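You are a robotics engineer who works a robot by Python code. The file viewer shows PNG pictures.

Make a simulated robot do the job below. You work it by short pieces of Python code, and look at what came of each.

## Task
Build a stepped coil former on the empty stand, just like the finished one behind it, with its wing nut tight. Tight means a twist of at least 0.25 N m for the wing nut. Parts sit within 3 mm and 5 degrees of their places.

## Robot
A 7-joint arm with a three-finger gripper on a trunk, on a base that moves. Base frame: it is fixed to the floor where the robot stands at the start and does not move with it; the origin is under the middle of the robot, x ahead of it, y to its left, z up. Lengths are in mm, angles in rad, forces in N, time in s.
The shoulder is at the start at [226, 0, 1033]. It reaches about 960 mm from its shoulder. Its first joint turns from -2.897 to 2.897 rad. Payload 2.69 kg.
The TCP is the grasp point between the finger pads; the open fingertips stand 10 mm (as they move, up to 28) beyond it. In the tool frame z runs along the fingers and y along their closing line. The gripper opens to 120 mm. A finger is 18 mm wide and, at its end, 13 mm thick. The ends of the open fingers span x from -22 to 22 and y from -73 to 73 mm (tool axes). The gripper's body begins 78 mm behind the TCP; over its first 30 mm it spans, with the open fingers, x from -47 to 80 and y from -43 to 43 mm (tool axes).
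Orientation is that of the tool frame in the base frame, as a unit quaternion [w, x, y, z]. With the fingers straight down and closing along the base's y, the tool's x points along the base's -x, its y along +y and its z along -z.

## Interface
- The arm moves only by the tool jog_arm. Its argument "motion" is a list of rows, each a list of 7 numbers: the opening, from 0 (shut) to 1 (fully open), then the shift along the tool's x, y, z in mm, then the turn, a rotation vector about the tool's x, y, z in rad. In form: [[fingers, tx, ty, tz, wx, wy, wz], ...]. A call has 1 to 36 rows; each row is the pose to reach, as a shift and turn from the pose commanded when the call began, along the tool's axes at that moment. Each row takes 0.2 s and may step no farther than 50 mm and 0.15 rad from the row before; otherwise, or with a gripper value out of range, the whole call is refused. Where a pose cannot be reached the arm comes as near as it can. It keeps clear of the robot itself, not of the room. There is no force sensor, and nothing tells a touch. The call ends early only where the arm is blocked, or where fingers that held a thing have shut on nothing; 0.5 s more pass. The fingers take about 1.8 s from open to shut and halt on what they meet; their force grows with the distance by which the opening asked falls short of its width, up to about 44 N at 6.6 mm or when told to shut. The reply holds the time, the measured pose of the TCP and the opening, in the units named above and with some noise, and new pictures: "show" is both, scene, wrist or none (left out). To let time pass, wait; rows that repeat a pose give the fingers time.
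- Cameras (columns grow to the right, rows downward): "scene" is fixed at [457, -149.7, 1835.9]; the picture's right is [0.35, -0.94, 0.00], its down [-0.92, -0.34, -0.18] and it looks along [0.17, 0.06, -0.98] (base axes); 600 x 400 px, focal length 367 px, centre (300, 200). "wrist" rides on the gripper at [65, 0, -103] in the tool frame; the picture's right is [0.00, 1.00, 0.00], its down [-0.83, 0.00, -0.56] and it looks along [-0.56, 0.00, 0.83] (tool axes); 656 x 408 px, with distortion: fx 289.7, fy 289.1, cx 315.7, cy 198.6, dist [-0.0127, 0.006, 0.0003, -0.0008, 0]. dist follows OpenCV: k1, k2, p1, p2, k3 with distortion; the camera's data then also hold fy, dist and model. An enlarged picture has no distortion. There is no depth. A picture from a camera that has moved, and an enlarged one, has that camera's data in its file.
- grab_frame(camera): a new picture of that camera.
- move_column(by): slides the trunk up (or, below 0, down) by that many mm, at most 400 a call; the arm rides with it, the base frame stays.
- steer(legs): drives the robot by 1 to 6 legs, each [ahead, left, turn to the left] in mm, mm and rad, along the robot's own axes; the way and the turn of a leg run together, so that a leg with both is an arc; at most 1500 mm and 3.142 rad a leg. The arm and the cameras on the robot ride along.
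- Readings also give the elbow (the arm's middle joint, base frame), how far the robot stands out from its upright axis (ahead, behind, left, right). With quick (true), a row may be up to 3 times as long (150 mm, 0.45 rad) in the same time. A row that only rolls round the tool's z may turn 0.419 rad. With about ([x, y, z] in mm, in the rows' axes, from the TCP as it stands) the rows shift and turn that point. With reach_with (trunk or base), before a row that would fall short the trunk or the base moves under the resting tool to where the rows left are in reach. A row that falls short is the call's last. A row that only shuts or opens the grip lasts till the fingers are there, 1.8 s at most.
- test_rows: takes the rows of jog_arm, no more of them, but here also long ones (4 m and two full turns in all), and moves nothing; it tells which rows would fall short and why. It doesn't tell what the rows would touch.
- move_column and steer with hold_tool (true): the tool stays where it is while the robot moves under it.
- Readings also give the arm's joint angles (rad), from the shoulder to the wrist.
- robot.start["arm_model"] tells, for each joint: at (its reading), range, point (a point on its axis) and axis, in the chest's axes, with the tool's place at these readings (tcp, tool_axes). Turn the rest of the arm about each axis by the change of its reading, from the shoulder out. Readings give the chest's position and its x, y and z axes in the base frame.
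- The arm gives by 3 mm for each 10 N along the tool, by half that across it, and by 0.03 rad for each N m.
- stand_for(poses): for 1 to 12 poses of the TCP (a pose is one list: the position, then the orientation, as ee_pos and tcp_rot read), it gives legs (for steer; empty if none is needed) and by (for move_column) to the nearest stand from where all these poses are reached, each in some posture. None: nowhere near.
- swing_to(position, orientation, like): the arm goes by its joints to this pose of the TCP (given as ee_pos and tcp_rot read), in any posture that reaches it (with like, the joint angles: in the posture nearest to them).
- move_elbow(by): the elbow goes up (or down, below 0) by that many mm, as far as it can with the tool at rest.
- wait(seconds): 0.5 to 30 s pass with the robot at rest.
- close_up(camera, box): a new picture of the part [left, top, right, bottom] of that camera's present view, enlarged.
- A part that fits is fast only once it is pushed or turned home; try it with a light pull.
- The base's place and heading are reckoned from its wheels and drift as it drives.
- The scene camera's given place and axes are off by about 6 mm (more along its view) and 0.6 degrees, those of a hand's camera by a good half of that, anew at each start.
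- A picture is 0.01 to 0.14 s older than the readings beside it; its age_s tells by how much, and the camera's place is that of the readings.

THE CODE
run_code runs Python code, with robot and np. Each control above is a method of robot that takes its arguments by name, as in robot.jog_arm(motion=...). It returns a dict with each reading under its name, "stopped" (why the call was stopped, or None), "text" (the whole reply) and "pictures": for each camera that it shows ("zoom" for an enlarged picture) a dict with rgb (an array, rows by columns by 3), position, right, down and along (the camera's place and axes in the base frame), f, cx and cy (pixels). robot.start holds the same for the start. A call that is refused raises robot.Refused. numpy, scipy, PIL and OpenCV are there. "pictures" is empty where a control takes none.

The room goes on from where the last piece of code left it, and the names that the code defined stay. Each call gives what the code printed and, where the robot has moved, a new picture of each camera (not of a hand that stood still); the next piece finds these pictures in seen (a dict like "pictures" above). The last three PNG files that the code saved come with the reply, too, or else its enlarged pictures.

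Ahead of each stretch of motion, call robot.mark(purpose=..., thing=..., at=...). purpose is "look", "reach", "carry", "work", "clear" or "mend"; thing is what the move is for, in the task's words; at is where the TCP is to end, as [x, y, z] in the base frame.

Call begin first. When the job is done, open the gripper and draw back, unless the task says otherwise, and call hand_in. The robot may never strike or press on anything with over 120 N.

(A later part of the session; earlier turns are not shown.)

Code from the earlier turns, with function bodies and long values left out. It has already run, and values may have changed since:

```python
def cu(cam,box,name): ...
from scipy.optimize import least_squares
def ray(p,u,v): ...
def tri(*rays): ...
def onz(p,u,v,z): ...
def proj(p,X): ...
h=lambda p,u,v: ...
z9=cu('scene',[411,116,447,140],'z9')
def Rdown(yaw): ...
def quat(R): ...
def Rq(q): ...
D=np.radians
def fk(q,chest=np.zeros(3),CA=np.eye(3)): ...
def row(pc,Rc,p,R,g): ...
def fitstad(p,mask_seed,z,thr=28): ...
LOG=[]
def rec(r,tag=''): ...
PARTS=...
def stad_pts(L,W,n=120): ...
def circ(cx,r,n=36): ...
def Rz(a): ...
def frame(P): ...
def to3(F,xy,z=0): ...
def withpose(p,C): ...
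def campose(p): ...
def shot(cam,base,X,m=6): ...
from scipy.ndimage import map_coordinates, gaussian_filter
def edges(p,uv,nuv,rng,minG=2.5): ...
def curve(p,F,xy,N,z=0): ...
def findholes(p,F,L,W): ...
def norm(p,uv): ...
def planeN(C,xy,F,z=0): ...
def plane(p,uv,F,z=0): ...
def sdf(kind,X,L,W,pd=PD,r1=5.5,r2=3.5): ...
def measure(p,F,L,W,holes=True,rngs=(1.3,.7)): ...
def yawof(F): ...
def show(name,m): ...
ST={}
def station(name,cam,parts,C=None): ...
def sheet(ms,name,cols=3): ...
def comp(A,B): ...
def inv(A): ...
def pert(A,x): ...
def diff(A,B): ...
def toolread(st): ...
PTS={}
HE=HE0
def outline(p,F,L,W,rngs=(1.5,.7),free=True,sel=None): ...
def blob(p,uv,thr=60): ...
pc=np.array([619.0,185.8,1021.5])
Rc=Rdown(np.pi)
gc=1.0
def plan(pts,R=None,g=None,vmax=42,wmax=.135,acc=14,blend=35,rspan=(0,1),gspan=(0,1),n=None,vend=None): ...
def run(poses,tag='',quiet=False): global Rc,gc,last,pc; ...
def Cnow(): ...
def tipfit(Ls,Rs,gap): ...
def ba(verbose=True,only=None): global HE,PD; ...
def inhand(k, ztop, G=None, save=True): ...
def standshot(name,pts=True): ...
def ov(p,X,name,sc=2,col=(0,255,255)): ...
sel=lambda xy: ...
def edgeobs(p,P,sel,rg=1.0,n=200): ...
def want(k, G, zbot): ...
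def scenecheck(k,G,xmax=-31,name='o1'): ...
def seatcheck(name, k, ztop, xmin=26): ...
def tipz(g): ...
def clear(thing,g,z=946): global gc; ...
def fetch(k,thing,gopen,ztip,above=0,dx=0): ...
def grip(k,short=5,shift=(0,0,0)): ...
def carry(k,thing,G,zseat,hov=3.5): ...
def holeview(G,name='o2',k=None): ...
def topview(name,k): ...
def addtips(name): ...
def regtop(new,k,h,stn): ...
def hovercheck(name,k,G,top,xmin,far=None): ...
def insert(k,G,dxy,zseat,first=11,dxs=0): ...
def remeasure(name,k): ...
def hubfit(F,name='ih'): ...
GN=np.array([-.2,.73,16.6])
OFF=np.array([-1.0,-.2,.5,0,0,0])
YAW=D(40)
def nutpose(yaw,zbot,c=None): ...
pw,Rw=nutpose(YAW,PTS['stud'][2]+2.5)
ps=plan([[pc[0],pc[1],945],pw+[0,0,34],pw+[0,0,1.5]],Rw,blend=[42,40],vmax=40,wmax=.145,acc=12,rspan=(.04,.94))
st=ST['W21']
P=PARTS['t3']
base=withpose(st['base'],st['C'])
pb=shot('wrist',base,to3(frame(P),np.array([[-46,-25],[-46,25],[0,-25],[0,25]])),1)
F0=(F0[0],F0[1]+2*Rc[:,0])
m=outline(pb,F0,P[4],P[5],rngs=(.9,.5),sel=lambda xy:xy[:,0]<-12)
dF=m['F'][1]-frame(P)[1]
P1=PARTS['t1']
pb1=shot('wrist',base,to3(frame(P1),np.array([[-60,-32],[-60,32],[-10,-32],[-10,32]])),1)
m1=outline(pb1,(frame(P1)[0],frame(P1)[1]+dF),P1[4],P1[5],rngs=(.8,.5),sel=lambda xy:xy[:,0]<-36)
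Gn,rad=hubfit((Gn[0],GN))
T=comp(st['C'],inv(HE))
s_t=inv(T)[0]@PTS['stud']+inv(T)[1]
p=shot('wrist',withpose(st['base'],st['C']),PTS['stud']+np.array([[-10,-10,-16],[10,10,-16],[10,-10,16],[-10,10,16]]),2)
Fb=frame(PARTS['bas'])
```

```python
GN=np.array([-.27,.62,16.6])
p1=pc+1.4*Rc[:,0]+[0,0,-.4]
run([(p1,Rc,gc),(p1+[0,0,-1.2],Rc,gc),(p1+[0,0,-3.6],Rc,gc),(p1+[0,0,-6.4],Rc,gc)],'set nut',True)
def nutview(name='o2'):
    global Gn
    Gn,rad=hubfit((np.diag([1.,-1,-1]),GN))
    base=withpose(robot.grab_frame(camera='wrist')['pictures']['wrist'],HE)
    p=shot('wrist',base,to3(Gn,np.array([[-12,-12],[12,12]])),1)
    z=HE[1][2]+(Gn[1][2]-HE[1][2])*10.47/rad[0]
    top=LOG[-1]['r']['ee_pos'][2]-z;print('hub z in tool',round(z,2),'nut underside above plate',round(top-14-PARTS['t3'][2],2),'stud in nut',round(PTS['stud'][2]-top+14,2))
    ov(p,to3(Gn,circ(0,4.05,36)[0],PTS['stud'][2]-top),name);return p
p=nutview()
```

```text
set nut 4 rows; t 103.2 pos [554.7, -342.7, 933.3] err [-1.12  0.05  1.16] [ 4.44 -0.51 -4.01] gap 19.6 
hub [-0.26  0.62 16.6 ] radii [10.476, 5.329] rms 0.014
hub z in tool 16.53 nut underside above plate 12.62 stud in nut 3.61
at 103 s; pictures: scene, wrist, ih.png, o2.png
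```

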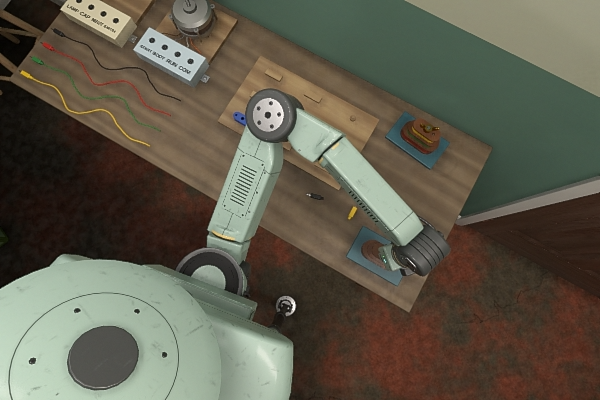

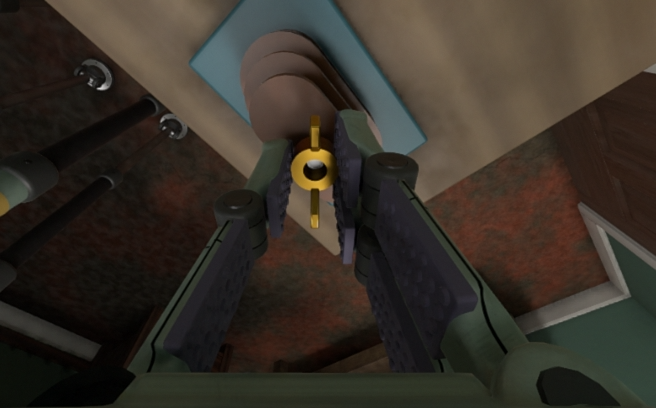

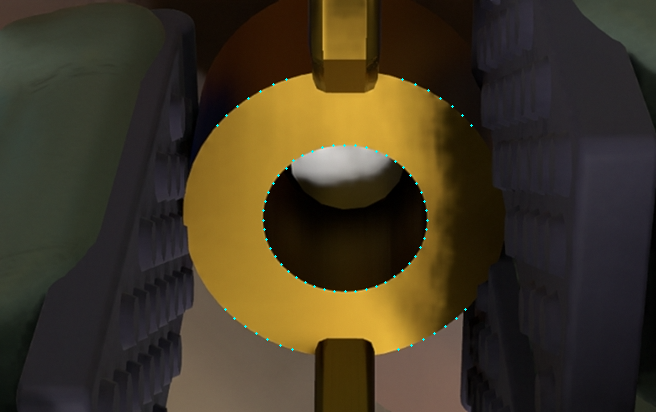

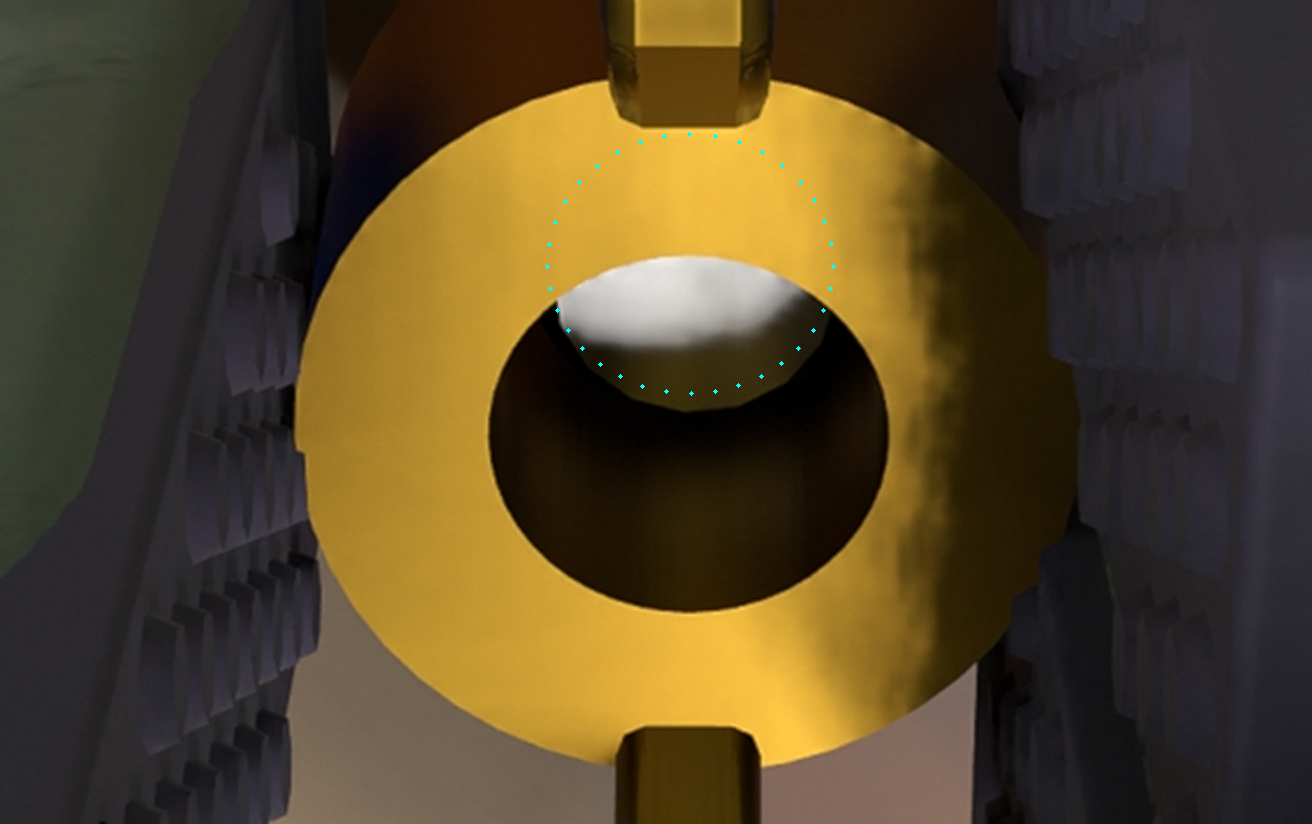

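```python
run([(pc+[0,0,-1.5],Rc,gc),(pc+[0,0,-3.5],Rc,gc)],'set nut',True)
p=nutview()
```

```text
set nut 2 rows; t 104.2 pos [554.6, -342.1, 929.0] err [-1.22  0.65  0.36] [ 2.56 -1.2  -4.01] gap 19.6 
hub [-0.26  0.62 16.6 ] radii [10.476, 5.329] rms 0.029
hub z in tool 16.54 nut underside above plate 8.32 stud in nut 7.91
at 104 s; pictures: scene, wrist, ih.png, o2.png
```

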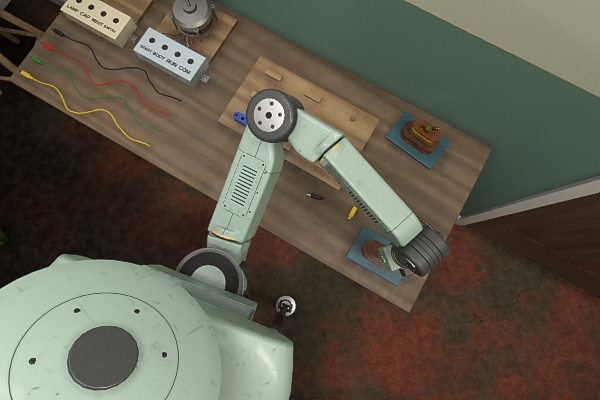

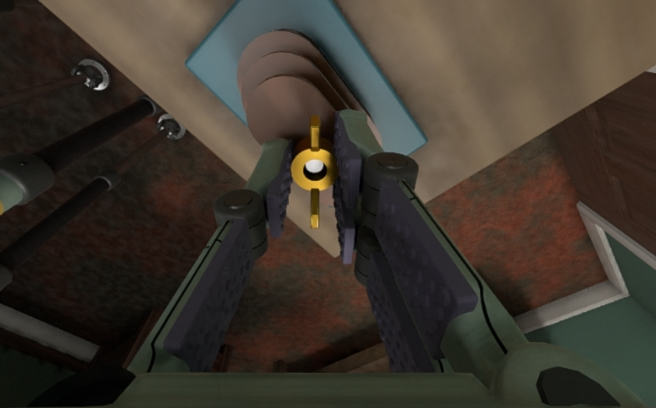

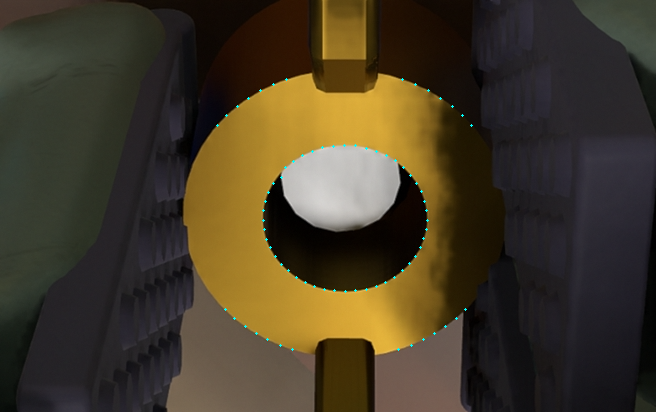

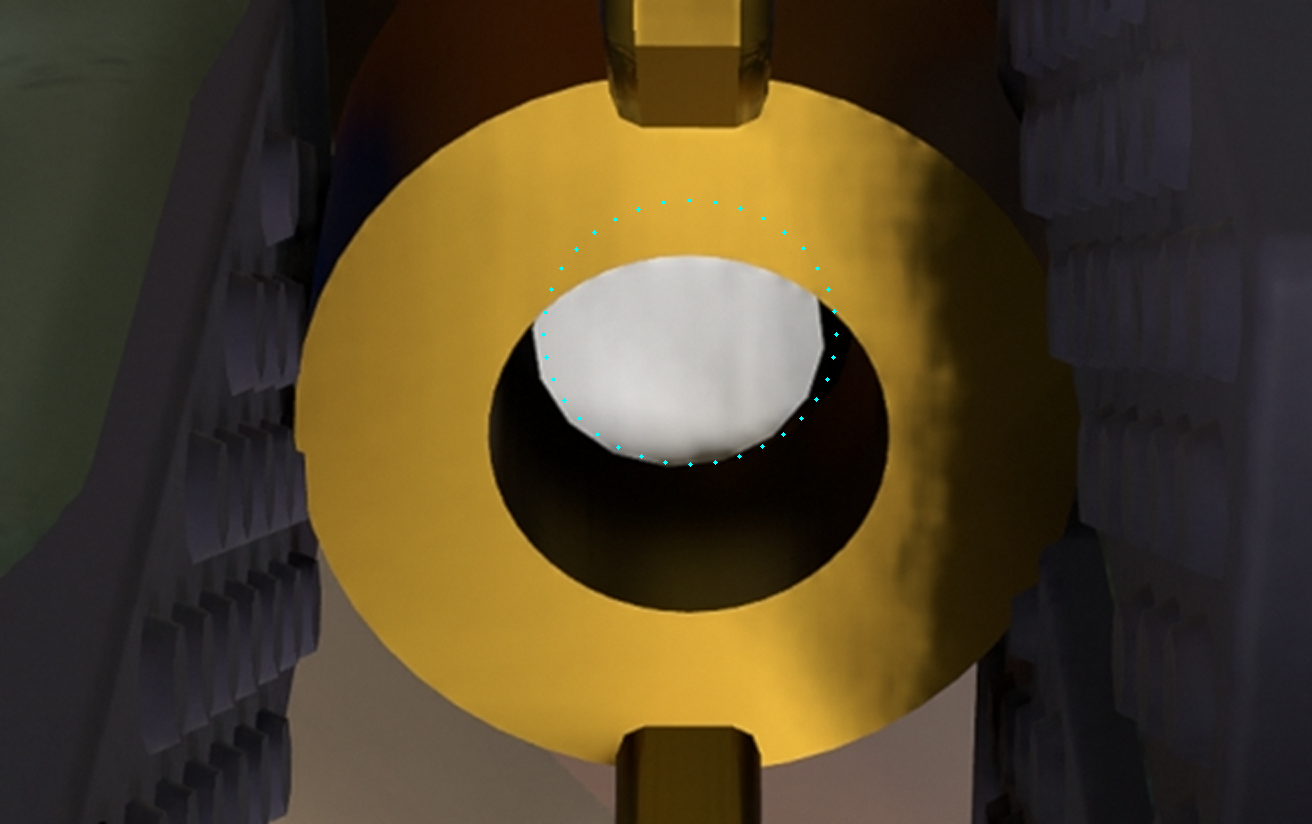

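```python
p1=pc-.3*Rc[:,1]
run([(p1+[0,0,-2],Rc,gc),(p1+[0,0,-4.5],Rc,gc),(p1+[0,0,-6],Rc,gc)],'set nut',True)
p=nutview()
```

```text
set nut 3 rows; t 104.9 pos [554.9, -342.8, 926.8] err [-0.73 -0.28  4.16] [ 0.    0.   -2.13] gap 19.6 
hub [-0.18  0.65 16.6 ] radii [10.469, 5.318] rms 0.065
hub z in tool 16.61 nut underside above plate 6.05 stud in nut 10.19
at 105 s; pictures: scene, wrist, ih.png, o2.png
```

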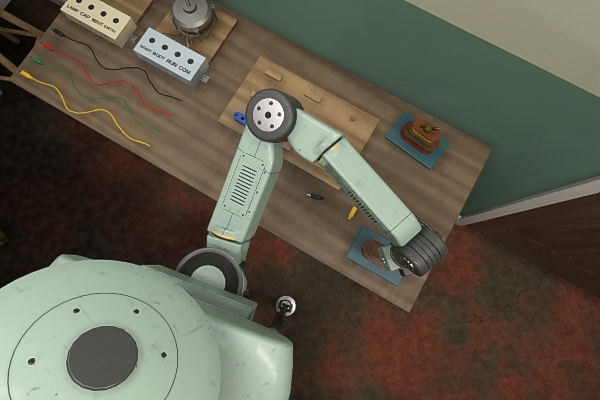

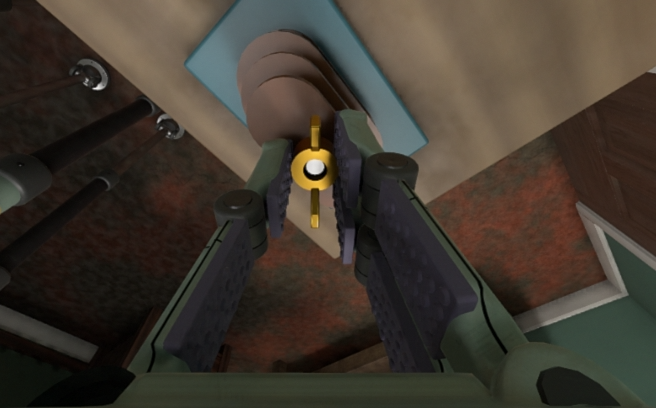

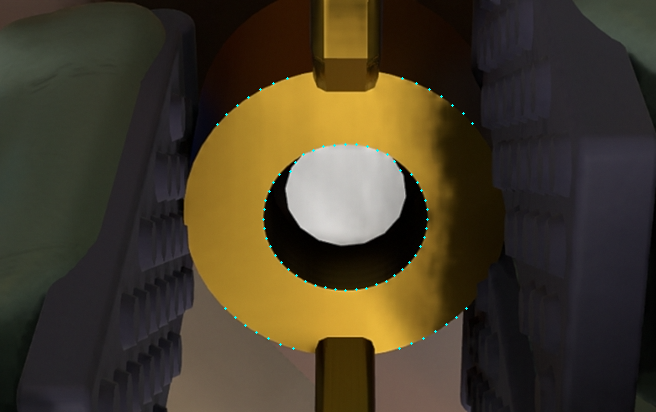

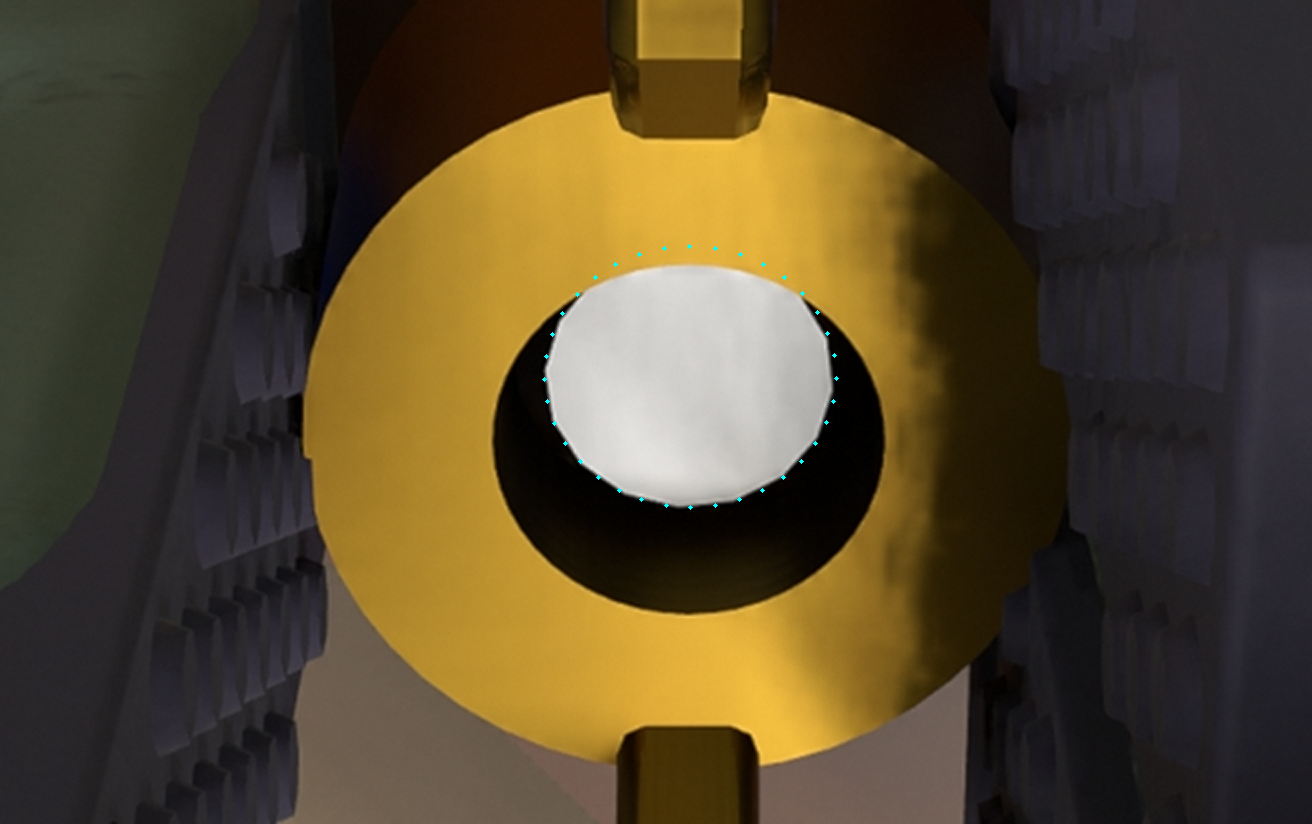

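```python
AX=np.array([-.8,.63,0]);C0=pc+Rc@AX;print(C0)
def rollrows(angles,zs=None,gs=None):
    # poses rolled clockwise (seen from above) about the stud by the given angles
    rows=[];poses=[]
    for i,a in enumerate(angles):
        R=Rc@Rz(a);p=np.r_[C0[:2],pc[2] if zs is None else zs[i]]-R@AX;g=gc if gs is None else gs[i]
        rows.append([float(g)]+[float(v) for v in Rc.T@(p-pc)]+[0.,0.,float(a)]);poses.append((p,R,g))
    return rows,poses
def runrows(rp,tag):
    global pc,Rc,gc,last
    rows,poses=rp
    t=robot.test_rows(motion=rows)['text']
    if 'every row' not in t: raise RuntimeError(t)
    r=robot.jog_arm(motion=rows);last=r;pc,Rc,gc=poses[-1];rec(r,tag)
    d=diff((Rq(r['tcp_rot']),np.array(r['ee_pos'])),(Rc,pc))
    print(tag,len(rows),'rows; t',r['clock'],'pos',r['ee_pos'],'err',d[:3],d[3:]*1000,'gap',r['finger_gap'],'q',r['joint angles'])
    if r['stopped']: print(r['text']);raise RuntimeError('stopped')
    return r
def ramp(total,step=.39):
    n=int(np.ceil(abs(total)/step+1));w=np.ones(n);w[0]=w[-1]=.5;return np.cumsum(w)/w.sum()*total
robot.mark(purpose='work',thing='wing nut',at=[554.3,-344.4,921])
try:
    runrows(rollrows(ramp(5.55,.36)),'turn 1')
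    p=nutview()
except robot.Refused as e: print('refused',e)
```

```text
[ 555.42 -343.52  922.64]
turn 1 17 rows; t 108.7 pos [553.0, -343.2, 926.4] err [-1.91 -0.56  3.76] [-6.95  1.9   2.2 ] gap 19.6 q [-0.012, 1.676, 1.265, 2.129, 1.319, 1.763, 2.691]
hub [-0.24  0.65 16.6 ] radii [10.478, 5.311] rms 0.099
hub z in tool 16.52 nut underside above plate 5.74 stud in nut 10.49
at 109 s; pictures: scene, wrist, ih.png, o2.png
```

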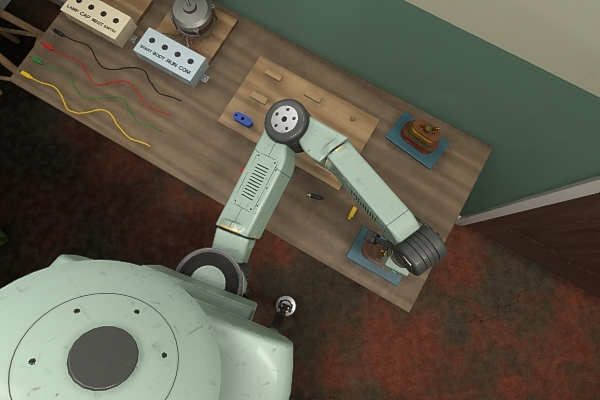

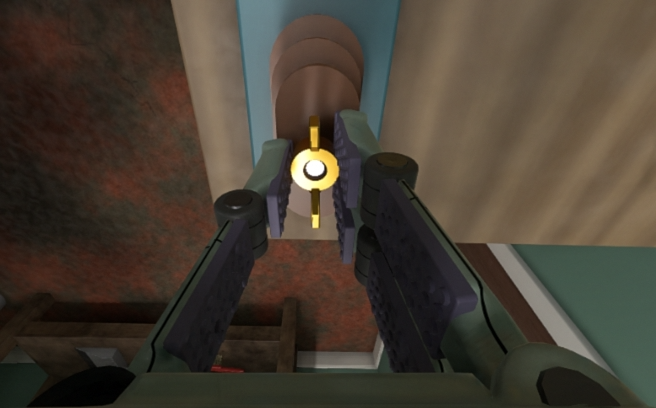

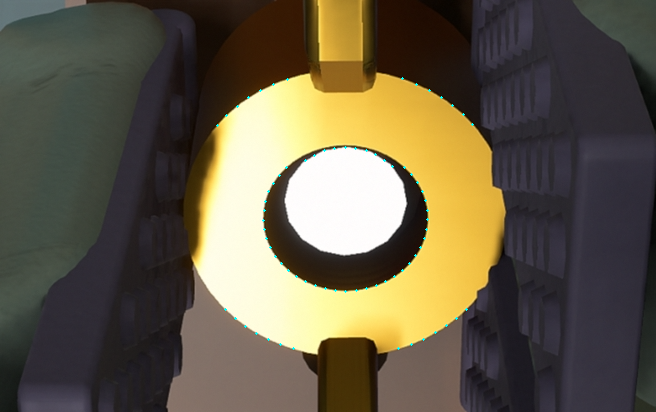

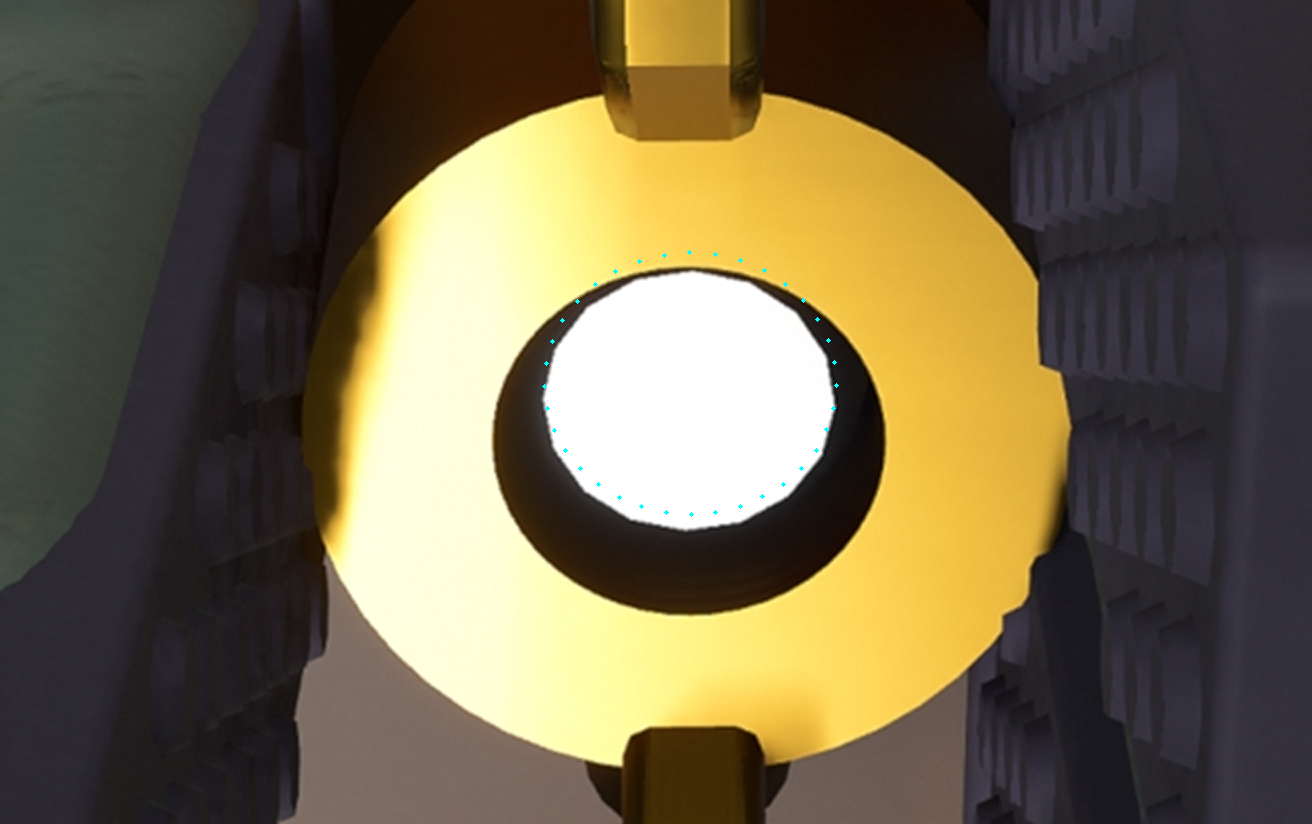

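```python
for seq in ([-3,-5.6],[-3,-5.8],[-3,-5.95],[-3,-6.1],[.3],[.45],[.6]):
    rows=[[gc,0,0,0,0,0,a] for a in (np.linspace(0,seq[-1],16)[1:])]
    print(seq[-1],robot.test_rows(motion=rows)['text'][:150])
def circfit(p,F,r,rgs=(1.5,.7,.4),sel=None,n=64):
    C=campose(p);sc=p['f']/np.linalg.norm(F[1]-C[1])
    for rg in rgs:
        xy,N=circ(0,r,n);kk=np.ones(n,bool) if sel is None else sel(xy)
        e,ok=edges(p,*curve(p,F,xy[kk],N[kk]),max(2,rg*sc));E=norm(p,e[ok])
        fn=lambda x:np.linalg.norm(planeN(C,E,F)-x[:2],axis=1)-x[2]
        s=least_squares(fn,[0,0,r],loss='cauchy',f_scale=.05);F=(F[0],to3(F,s.x[:2])[0]);r=s.x[2]
    return F,r,E,np.median(np.abs(s.fun))
def nutstate(guess,hub=None,name='ih',ang0=0):
    # hub place in the tool frame, depth of the stud in the nut, wing angle in the hand
    base=withpose(robot.grab_frame(camera='wrist')['pictures']['wrist'],HE);F=(np.diag([1.,-1,-1]),GN if hub is None else np.array(hub,float))
    p=shot('wrist',base,to3(F,np.array([[-13,-13],[13,13]])),1)
    Fo,ro,Eo,eo=circfit(p,F,10.47,(2.5,1,.4),lambda xy:(np.abs(xy[:,1])>4)&(np.abs(xy[:,1])<8.3),120)
    k=10.475/ro;Fo=(Fo[0],HE[1]+(Fo[1]-HE[1])*k)
    Fs,rs,Es,es=circfit(p,(Fo[0],Fo[1]+[0,0,14-guess]),4.0,(.7,.4,.3))
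    d=Fs[1]-HE[1];zs=HE[1][2]+d[2]*(Fo[1][0]-HE[1][0])/d[0];depth=14-(zs-Fo[1][2])
    p2=shot('wrist',base,np.r_[to3(Fo,np.array([[-27,-10],[-27,10]]),11),to3(Fo,np.array([[29,0]]),5)],1)
    im=gaussian_filter(p2['rgb'].astype(float),(1,1,0));gx=np.linalg.norm(np.gradient(im,axis=1),axis=2);best=[]
    angs=np.arange(-25,25,.1)+ang0
    W=np.array([[x,y,10.3] for x in (-22,-21,-20,-19,-18,-17,17,18,19,20,21,22) for y in (-2.0,2.0)])
    for a in angs:
        uv=proj(p2,W@(Fo[0]@Rz(D(a))).T+Fo[1]);best.append(np.sqrt(map_coordinates(gx,[uv[:,1]-.5,uv[:,0]-.5],order=1)).sum())
    a=angs[int(np.argmax(best))]
    print('hub',Fo[1],'depth',round(depth,2),'r',round(rs,2),'fit',round(eo,3),round(es,3),'wing lag deg',round(a,1))
    sheet([dict(pic=p,E=dict(o=Eo,h=Es)),dict(pic=p2,E=dict(o=norm(p2,proj(p2,W@(Fo[0]@Rz(D(a))).T+Fo[1]))))],name,2)
    return Fo[1],depth,a
hub,depth,lag=nutstate(11.45)
# the model's nut
pm=withpose(z9,ST['S']['C']);Fm=(np.eye(3),onz(pm,596/2,391/2,904.2))
Fm,rm,_,em=circfit(pm,Fm,10.47,(1,.6,.4));Fs=(np.eye(3),onz(pm,603/2,383/2,906.3));Fs,rs,_,es=circfit(pm,Fs,4.0,(.5,.4))
o,d=ray(pm,*proj(pm,Fs[1]));print(rm,rs,'model: stud over hub',tri((o,d),(Fm[1],np.array([0,0,1.])))[0][2]-904.2)
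```

```text
-5.6 every row is in reach
-5.8 every row is in reach
-5.95 would fall short: row 15 (row 15: joint 2, 7 at its end (1 is at the shoulder); short by 1.0 mm and 0.052 rad; another posture of the arm reaches the 
-6.1 would fall short: row 15 (row 15: joint 2, 7 at its end (1 is at the shoulder); short by 1.0 mm and 0.209 rad; another posture of the arm reaches the 
0.3 every row is in reach
0.45 would fall short: row 15 (row 15: joint 6, 7 at its end (1 is at the shoulder); short by 2.0 mm and 0.07 rad; another posture of the arm reaches the l
0.6 would fall short: row 11, 12, 13, 14, 15 (row 11: joint 6, 7 at its end (1 is at the shoulder); short by 2.0 mm and 0.07 rad; another posture of the a
hub [-0.19  0.66 16.49] depth 11.54 r 3.97 fit 0.008 0.016 wing lag deg -1.2
10.527372426037674 3.997517278583681 model: stud over hub 1.385591641242172
at 109 s; pictures: scene, wrist, ih.png
```

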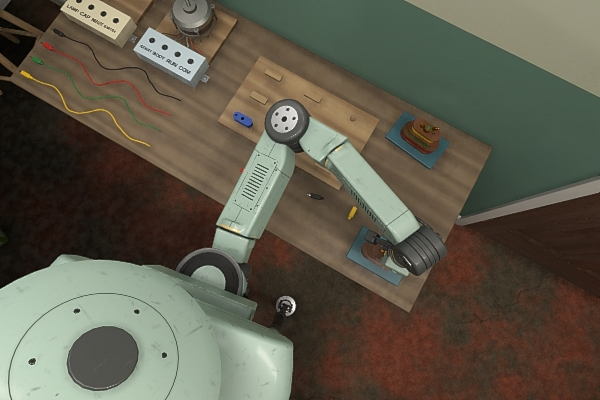

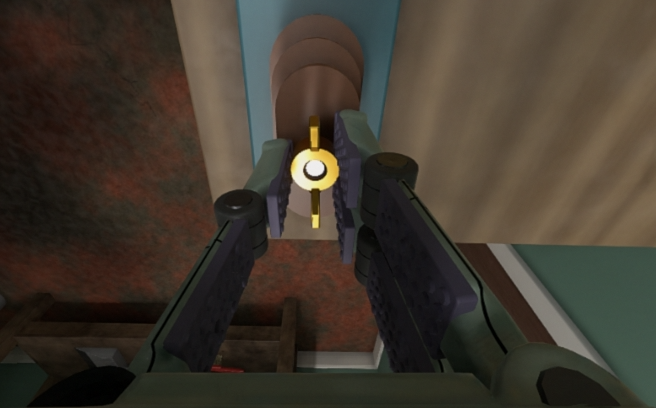

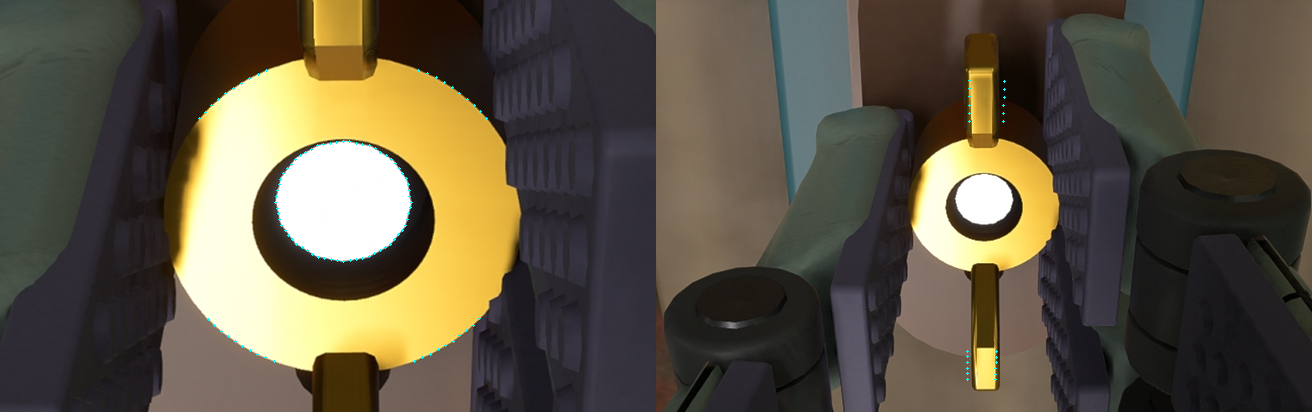

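```python
def zcmd(depth): return PTS['stud'][2]+14-depth+16.6-.4
def cycle(depth,fwd,back=np.pi,relieve=False,tag='turn',gshut=14.5):
    z0=zcmd(depth);A=[];Z=[];Gs=[];go=62/120;gs=gshut/120
    if relieve: A+=[0];Z+=[z0];Gs+=[gc]
    zz=z0 if relieve else pc[2]
    A+=[0];Z+=[zz];Gs+=[go]
    b=ramp(-back,.4);A+=list(b);Z+=list(zz+(z0-zz)*b/b[-1]);Gs+=[go]*len(b)
    A+=[-back];Z+=[z0];Gs+=[gs]
    if fwd>0:
        f=ramp(fwd,.4);A+=list(f-back);Z+=list(z0-1.5*f/2/np.pi);Gs+=[gs]*len(f)
    return runrows(rollrows(A,Z,Gs),tag)
def wingang(Fo,rng=25):
    base=withpose(robot.grab_frame(camera='wrist')['pictures']['wrist'],HE)
    p2=shot('wrist',base,np.r_[to3(Fo,np.array([[-27,-10],[-27,10]]),11),to3(Fo,np.array([[29,0]]),5)],1)
    im=gaussian_filter(p2['rgb'].astype(float),(1,1,0));gx=np.linalg.norm(np.gradient(im,axis=1),axis=2);best=[]
    angs=np.arange(-rng,rng,.1)
    W=np.array([[x,y,10.0] for x in (-22,-21,-20,-19,-18,-17,17,18,19,20,21,22) for y in (-1.8,1.8)])
    for a in angs:
        uv=proj(p2,W@(Fo[0]@Rz(D(a))).T+Fo[1]);best.append(np.log(.5+map_coordinates(gx,[uv[:,1]-.5,uv[:,0]-.5],order=1)).sum())
    a=angs[int(np.argmax(best))]
    return a,dict(pic=p2,E=dict(o=norm(p2,proj(p2,W@(Fo[0]@Rz(D(a))).T+Fo[1]))))
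def nutstate(guess,hub=None,name='ih'):
    base=withpose(robot.grab_frame(camera='wrist')['pictures']['wrist'],HE);F=(np.diag([1.,-1,-1]),GN if hub is None else np.array(hub,float))
    p=shot('wrist',base,to3(F,np.array([[-13,-13],[13,13]])),1)
    Fo,ro,Eo,eo=circfit(p,F,10.47,(1.5,1,.4),lambda xy:(np.abs(xy[:,1])>4)&(np.abs(xy[:,1])<8.3),120)
    k=10.475/ro;Fo=(Fo[0],HE[1]+(Fo[1]-HE[1])*k)
    Fs,rs,Es,es=circfit(p,(Fo[0],Fo[1]+[0,0,14-guess]),4.0,(.45,.35,.3))
    d=Fs[1]-HE[1];zs=HE[1][2]+d[2]*(Fo[1][0]-HE[1][0])/d[0];depth=14-(zs-Fo[1][2])
    a,m2=wingang(Fo)
    print('hub',Fo[1],'depth',round(depth,2),'r',round(rs,2),'fit',round(eo,3),round(es,3),'wing lag deg',round(a,1))
    sheet([dict(pic=p,E=dict(o=Eo,h=Es)),m2],name,2)
    return Fo[1],depth,a
hub,depth,lag=nutstate(11.5)
cycle(depth,2.6,np.pi+D(1),True,'turn 2')
hub,depth,lag=nutstate(depth+.62)
```

```text
hub [-0.19  0.65 16.49] depth 11.53 r 3.97 fit 0.008 0.016 wing lag deg -0.3
turn 2 20 rows; t 114.9 pos [552.6, -343.3, 925.6] err [-1.92 -0.25  1.18] [-1.68  1.09 -6.47] gap 19.6 q [-0.023, 1.73, 1.299, 2.126, 1.292, 1.71, 2.154]
hub [-0.11  0.64 16.25] depth 12.16 r 3.97 fit 0.007 0.014 wing lag deg 0.1
at 115 s; pictures: scene, wrist, ih.png
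```

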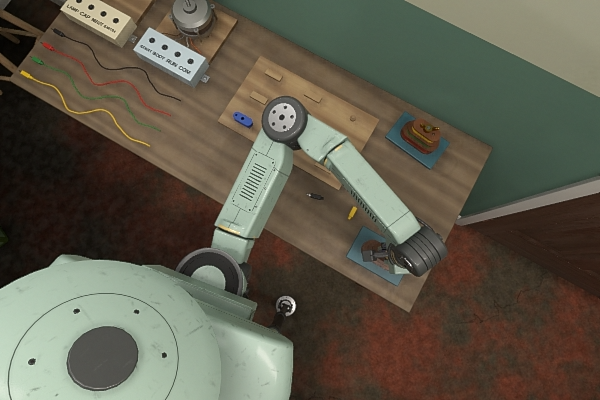

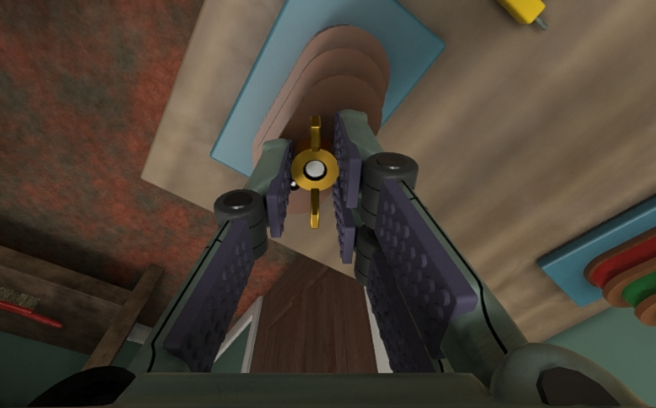

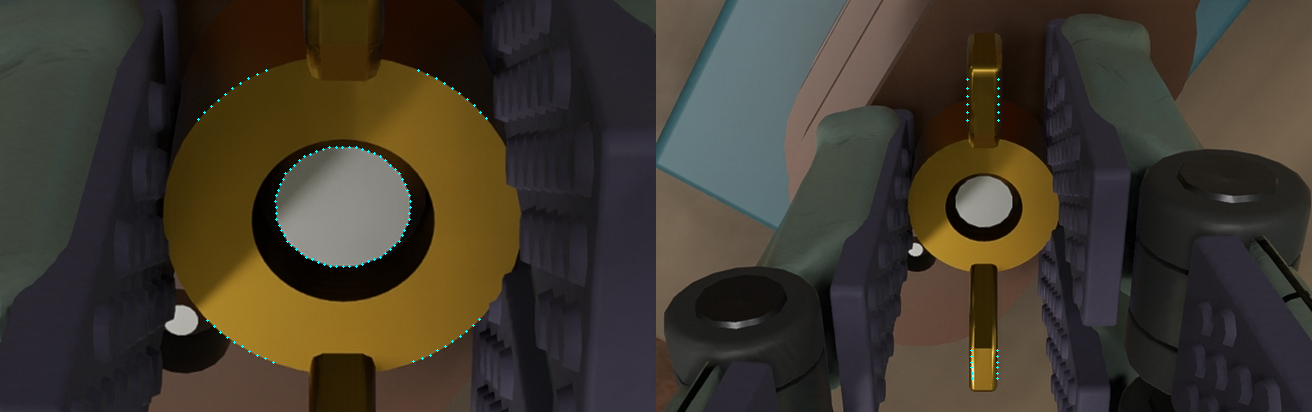

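```python
for i in range(3):
    d0=depth
    cycle(depth,np.pi,np.pi+D(.5),False,'turn %d'%(i+3))
    hub,depth,lag=nutstate(d0+.75)
    if abs(depth-d0-.75)>.15 or abs(lag)>3: break
# hub height: its lower rim on the camera's side
base=withpose(robot.grab_frame(camera='wrist')['pictures']['wrist'],HE);Fo=(np.diag([1.,-1,-1]),hub)
p=shot('wrist',base,np.r_[to3(Fo,np.array([[0,-12],[0,12]])),to3(Fo,np.array([[12,0]]),-16)],1)
ov(p,np.r_[to3(Fo,circ(0,10.475,60)[0],-14)],'o2')
```

```text
turn 3 20 rows; t 121.4 pos [553.2, -344.4, 924.6] err [-1.32 -1.35  0.93] [-2.76 -0.6  -5.22] gap 19.6 q [-0.019, 1.717, 1.293, 2.126, 1.299, 1.724, 2.14]
hub [-0.16  0.64 15.68] depth 12.93 r 3.96 fit 0.005 0.011 wing lag deg 0.8
turn 4 20 rows; t 128.2 pos [553.2, -344.6, 923.3] err [-1.31 -1.54  0.4 ] [ 0.    0.   -2.29] gap 19.6 q [-0.014, 1.703, 1.29, 2.128, 1.307, 1.735, 2.124]
hub [-0.06  0.66 15.45] depth 13.64 r 3.96 fit 0.006 0.021 wing lag deg -0.3
turn 5 20 rows; t 134.7 pos [552.4, -344.0, 923.7] err [-2.11 -0.93  1.52] [-6.14  1.51 -3.81] gap 19.4 q [-0.031, 1.754, 1.316, 2.128, 1.281, 1.681, 2.131]
hub [ 0.6   0.69 16.4 ] depth 14.4 r 3.97 fit 0.008 0.02 wing lag deg -0.6
at 135 s; pictures: scene, wrist, ih.png, o2.png
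```

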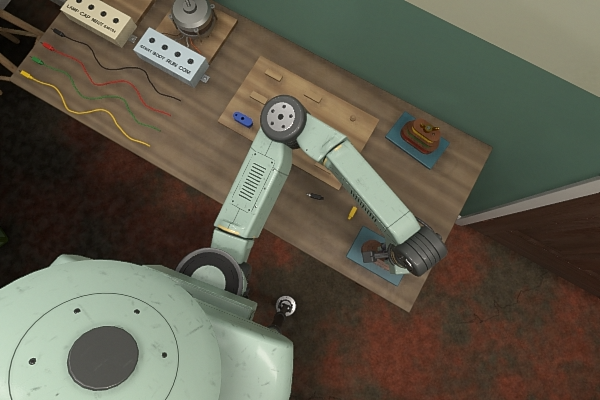

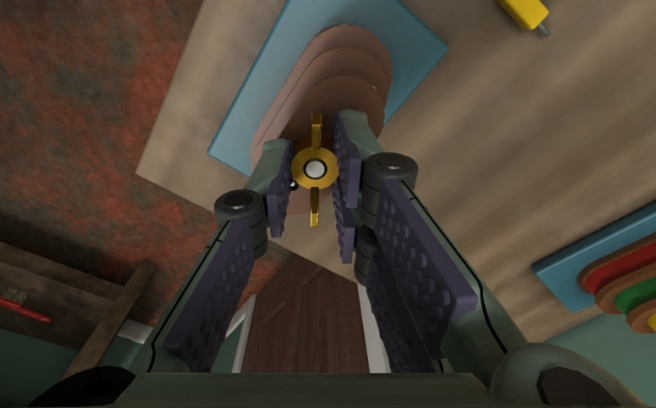

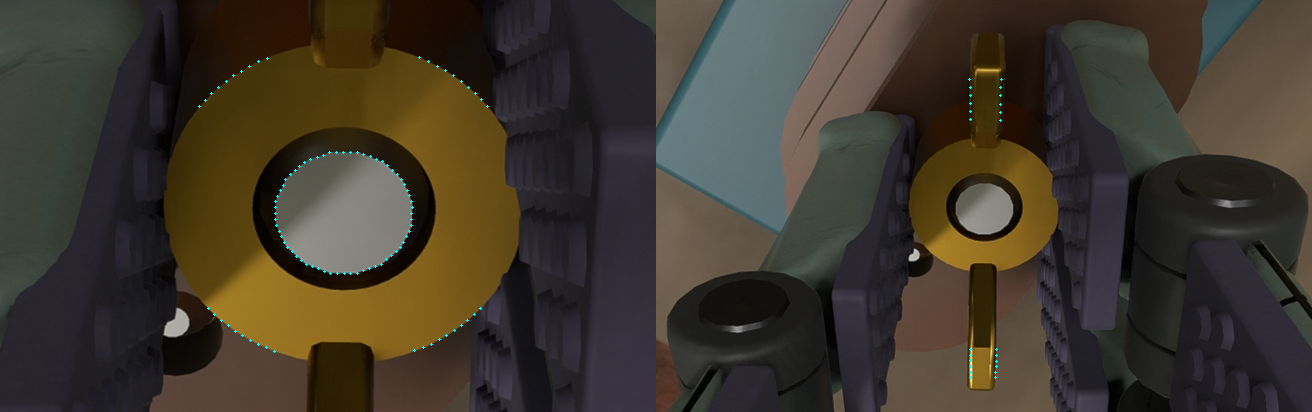

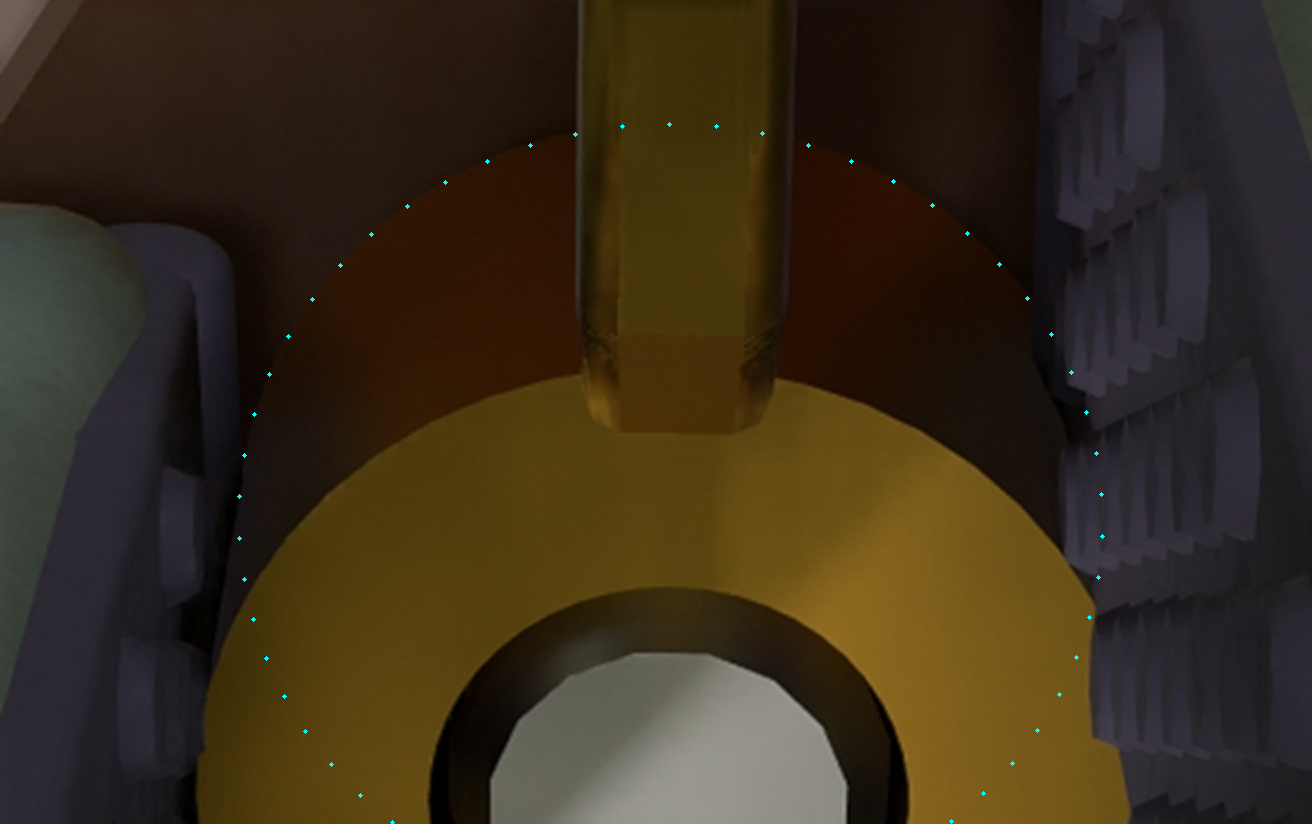

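```python
for i,(fw,bk) in enumerate([(np.pi,np.pi-D(1)),(2.7,np.pi)]):
    d0=depth;adv=fw/2/np.pi*1.5
    cycle(depth-.4,fw,bk,False,'turn %d'%(i+6))
    hub,depth,lag=nutstate(d0+adv)
    if abs(depth-d0-adv)>.15 or abs(lag)>3: break
```

```text
turn 6 20 rows; t 140.9 pos [553.0, -344.3, 923.7] err [-1.52 -1.25  1.87] [-3.84 -2.28 -5.22] gap 19.5 q [-0.019, 1.714, 1.297, 2.129, 1.304, 1.721, 2.138]
hub [-0.03  0.67 16.91] depth 15.16 r 3.96 fit 0.007 0.01 wing lag deg 0.0
turn 7 19 rows; t 147.0 pos [553.0, -344.7, 923.5] err [-1.4  -1.21  2.32] [-2.56 -1.19 -3.29] gap 19.5 q [-0.028, 1.742, 1.311, 2.131, 1.29, 1.691, 1.7]
hub [-0.06  0.65 17.44] depth 15.82 r 3.97 fit 0.012 0.022 wing lag deg -0.8
at 147 s; pictures: scene, wrist, ih.png
```

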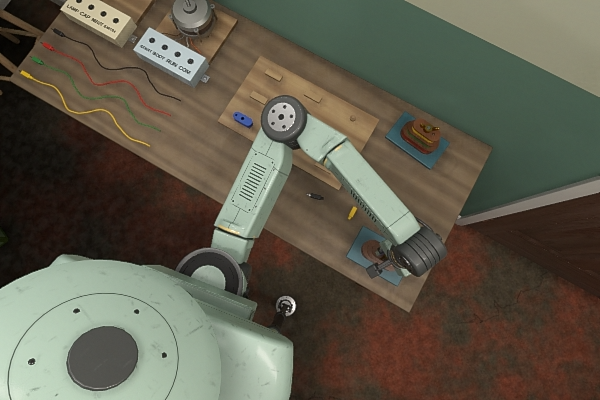

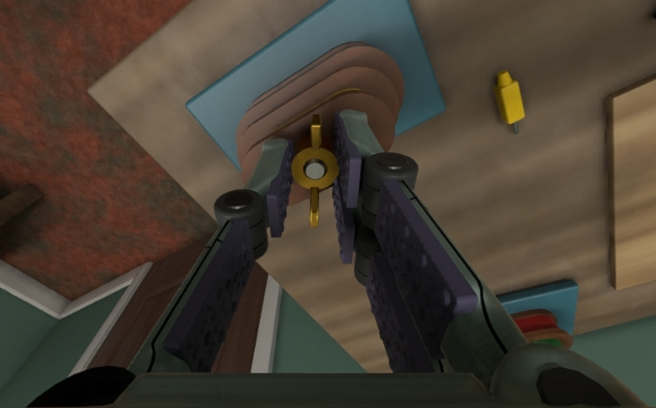

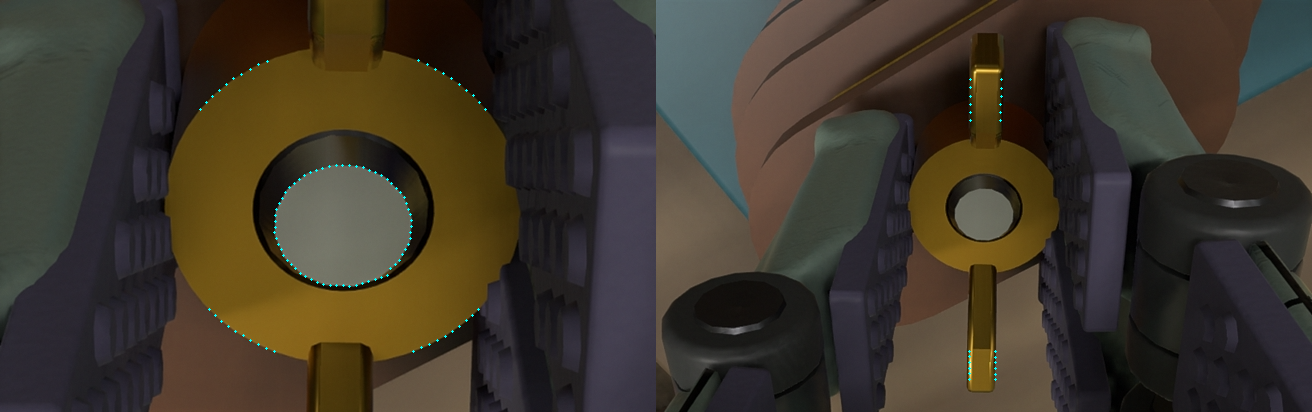

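```python
def give(): r=LOG[-1]['r'];return diff((Rq(r['tcp_rot']),np.array(r['ee_pos'])),(Rc,pc))[5]*1000
d0=depth
cycle(depth,1.1,np.pi-D(1.5),False,'turn 8',gshut=12.5)
hub,depth,lag=nutstate(d0+.26,[-.1,.65,17])
tot=1.1
while give()<9 and lag<3 and tot<3.2:
    runrows(rollrows([.17,.34],[pc[2]-.04,pc[2]-.08]),'snug');tot+=.34
    hub,depth,lag=nutstate(depth+.06,hub);print('turned',round(tot,2),'give',round(give(),1))
```

```text
turn 8 15 rows; t 152.4 pos [554.4, -343.9, 922.4] err [-1.43  0.55  1.91] [ 2.44 -3.17 -1.89] gap 19.5 q [-0.031, 1.77, 1.328, 2.124, 1.276, 1.669, -0.304]
hub [ 0.1   0.65 16.9 ] depth 16.07 r 3.96 fit 0.007 0.016 wing lag deg -1.1
snug 2 rows; t 153.2 pos [554.2, -344.1, 922.3] err [-1.29  0.44  1.89] [ 0.94 -1.77 -5.17] gap 19.5 q [-0.023, 1.737, 1.311, 2.124, 1.295, 1.702, 0.03]
hub [ 0.12  0.67 16.85] depth 16.15 r 3.96 fit 0.008 0.021 wing lag deg 0.4
turned 1.44 give -5.2
snug 2 rows; t 154.0 pos [553.9, -344.2, 922.2] err [-1.25  0.3   1.87] [-3.17 -3.15 -2.38] gap 19.5 q [-0.024, 1.745, 1.318, 2.126, 1.292, 1.689, 0.368]
hub [ 0.12  0.66 16.87] depth 16.22 r 3.96 fit 0.012 0.019 wing lag deg -1.0
turned 1.78 give -2.4
snug 2 rows; t 154.8 pos [553.9, -344.1, 922.1] err [-0.94  0.26  1.85] [ 0.88 -5.93  2.59] gap 19.2 q [-0.016, 1.716, 1.302, 2.126, 1.307, 1.723, 0.695]
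hub [ 0.4   0.7  16.93] depth 16.29 r 3.96 fit 0.009 0.018 wing lag deg 1.0
turned 2.12 give 2.6
snug 2 rows; t 155.6 pos [553.3, -343.9, 920.8] err [-1.29  0.21  0.63] [-4.04 -1.91  5.5 ] gap 19.4 q [-0.026, 1.74, 1.312, 2.129, 1.292, 1.693, 1.04]
hub [ 0.07  0.27 16.76] depth 16.29 r 3.96 fit 0.011 0.018 wing lag deg 15.8
turned 2.46 give 5.5
at 156 s; pictures: scene, wrist, ih.png
```

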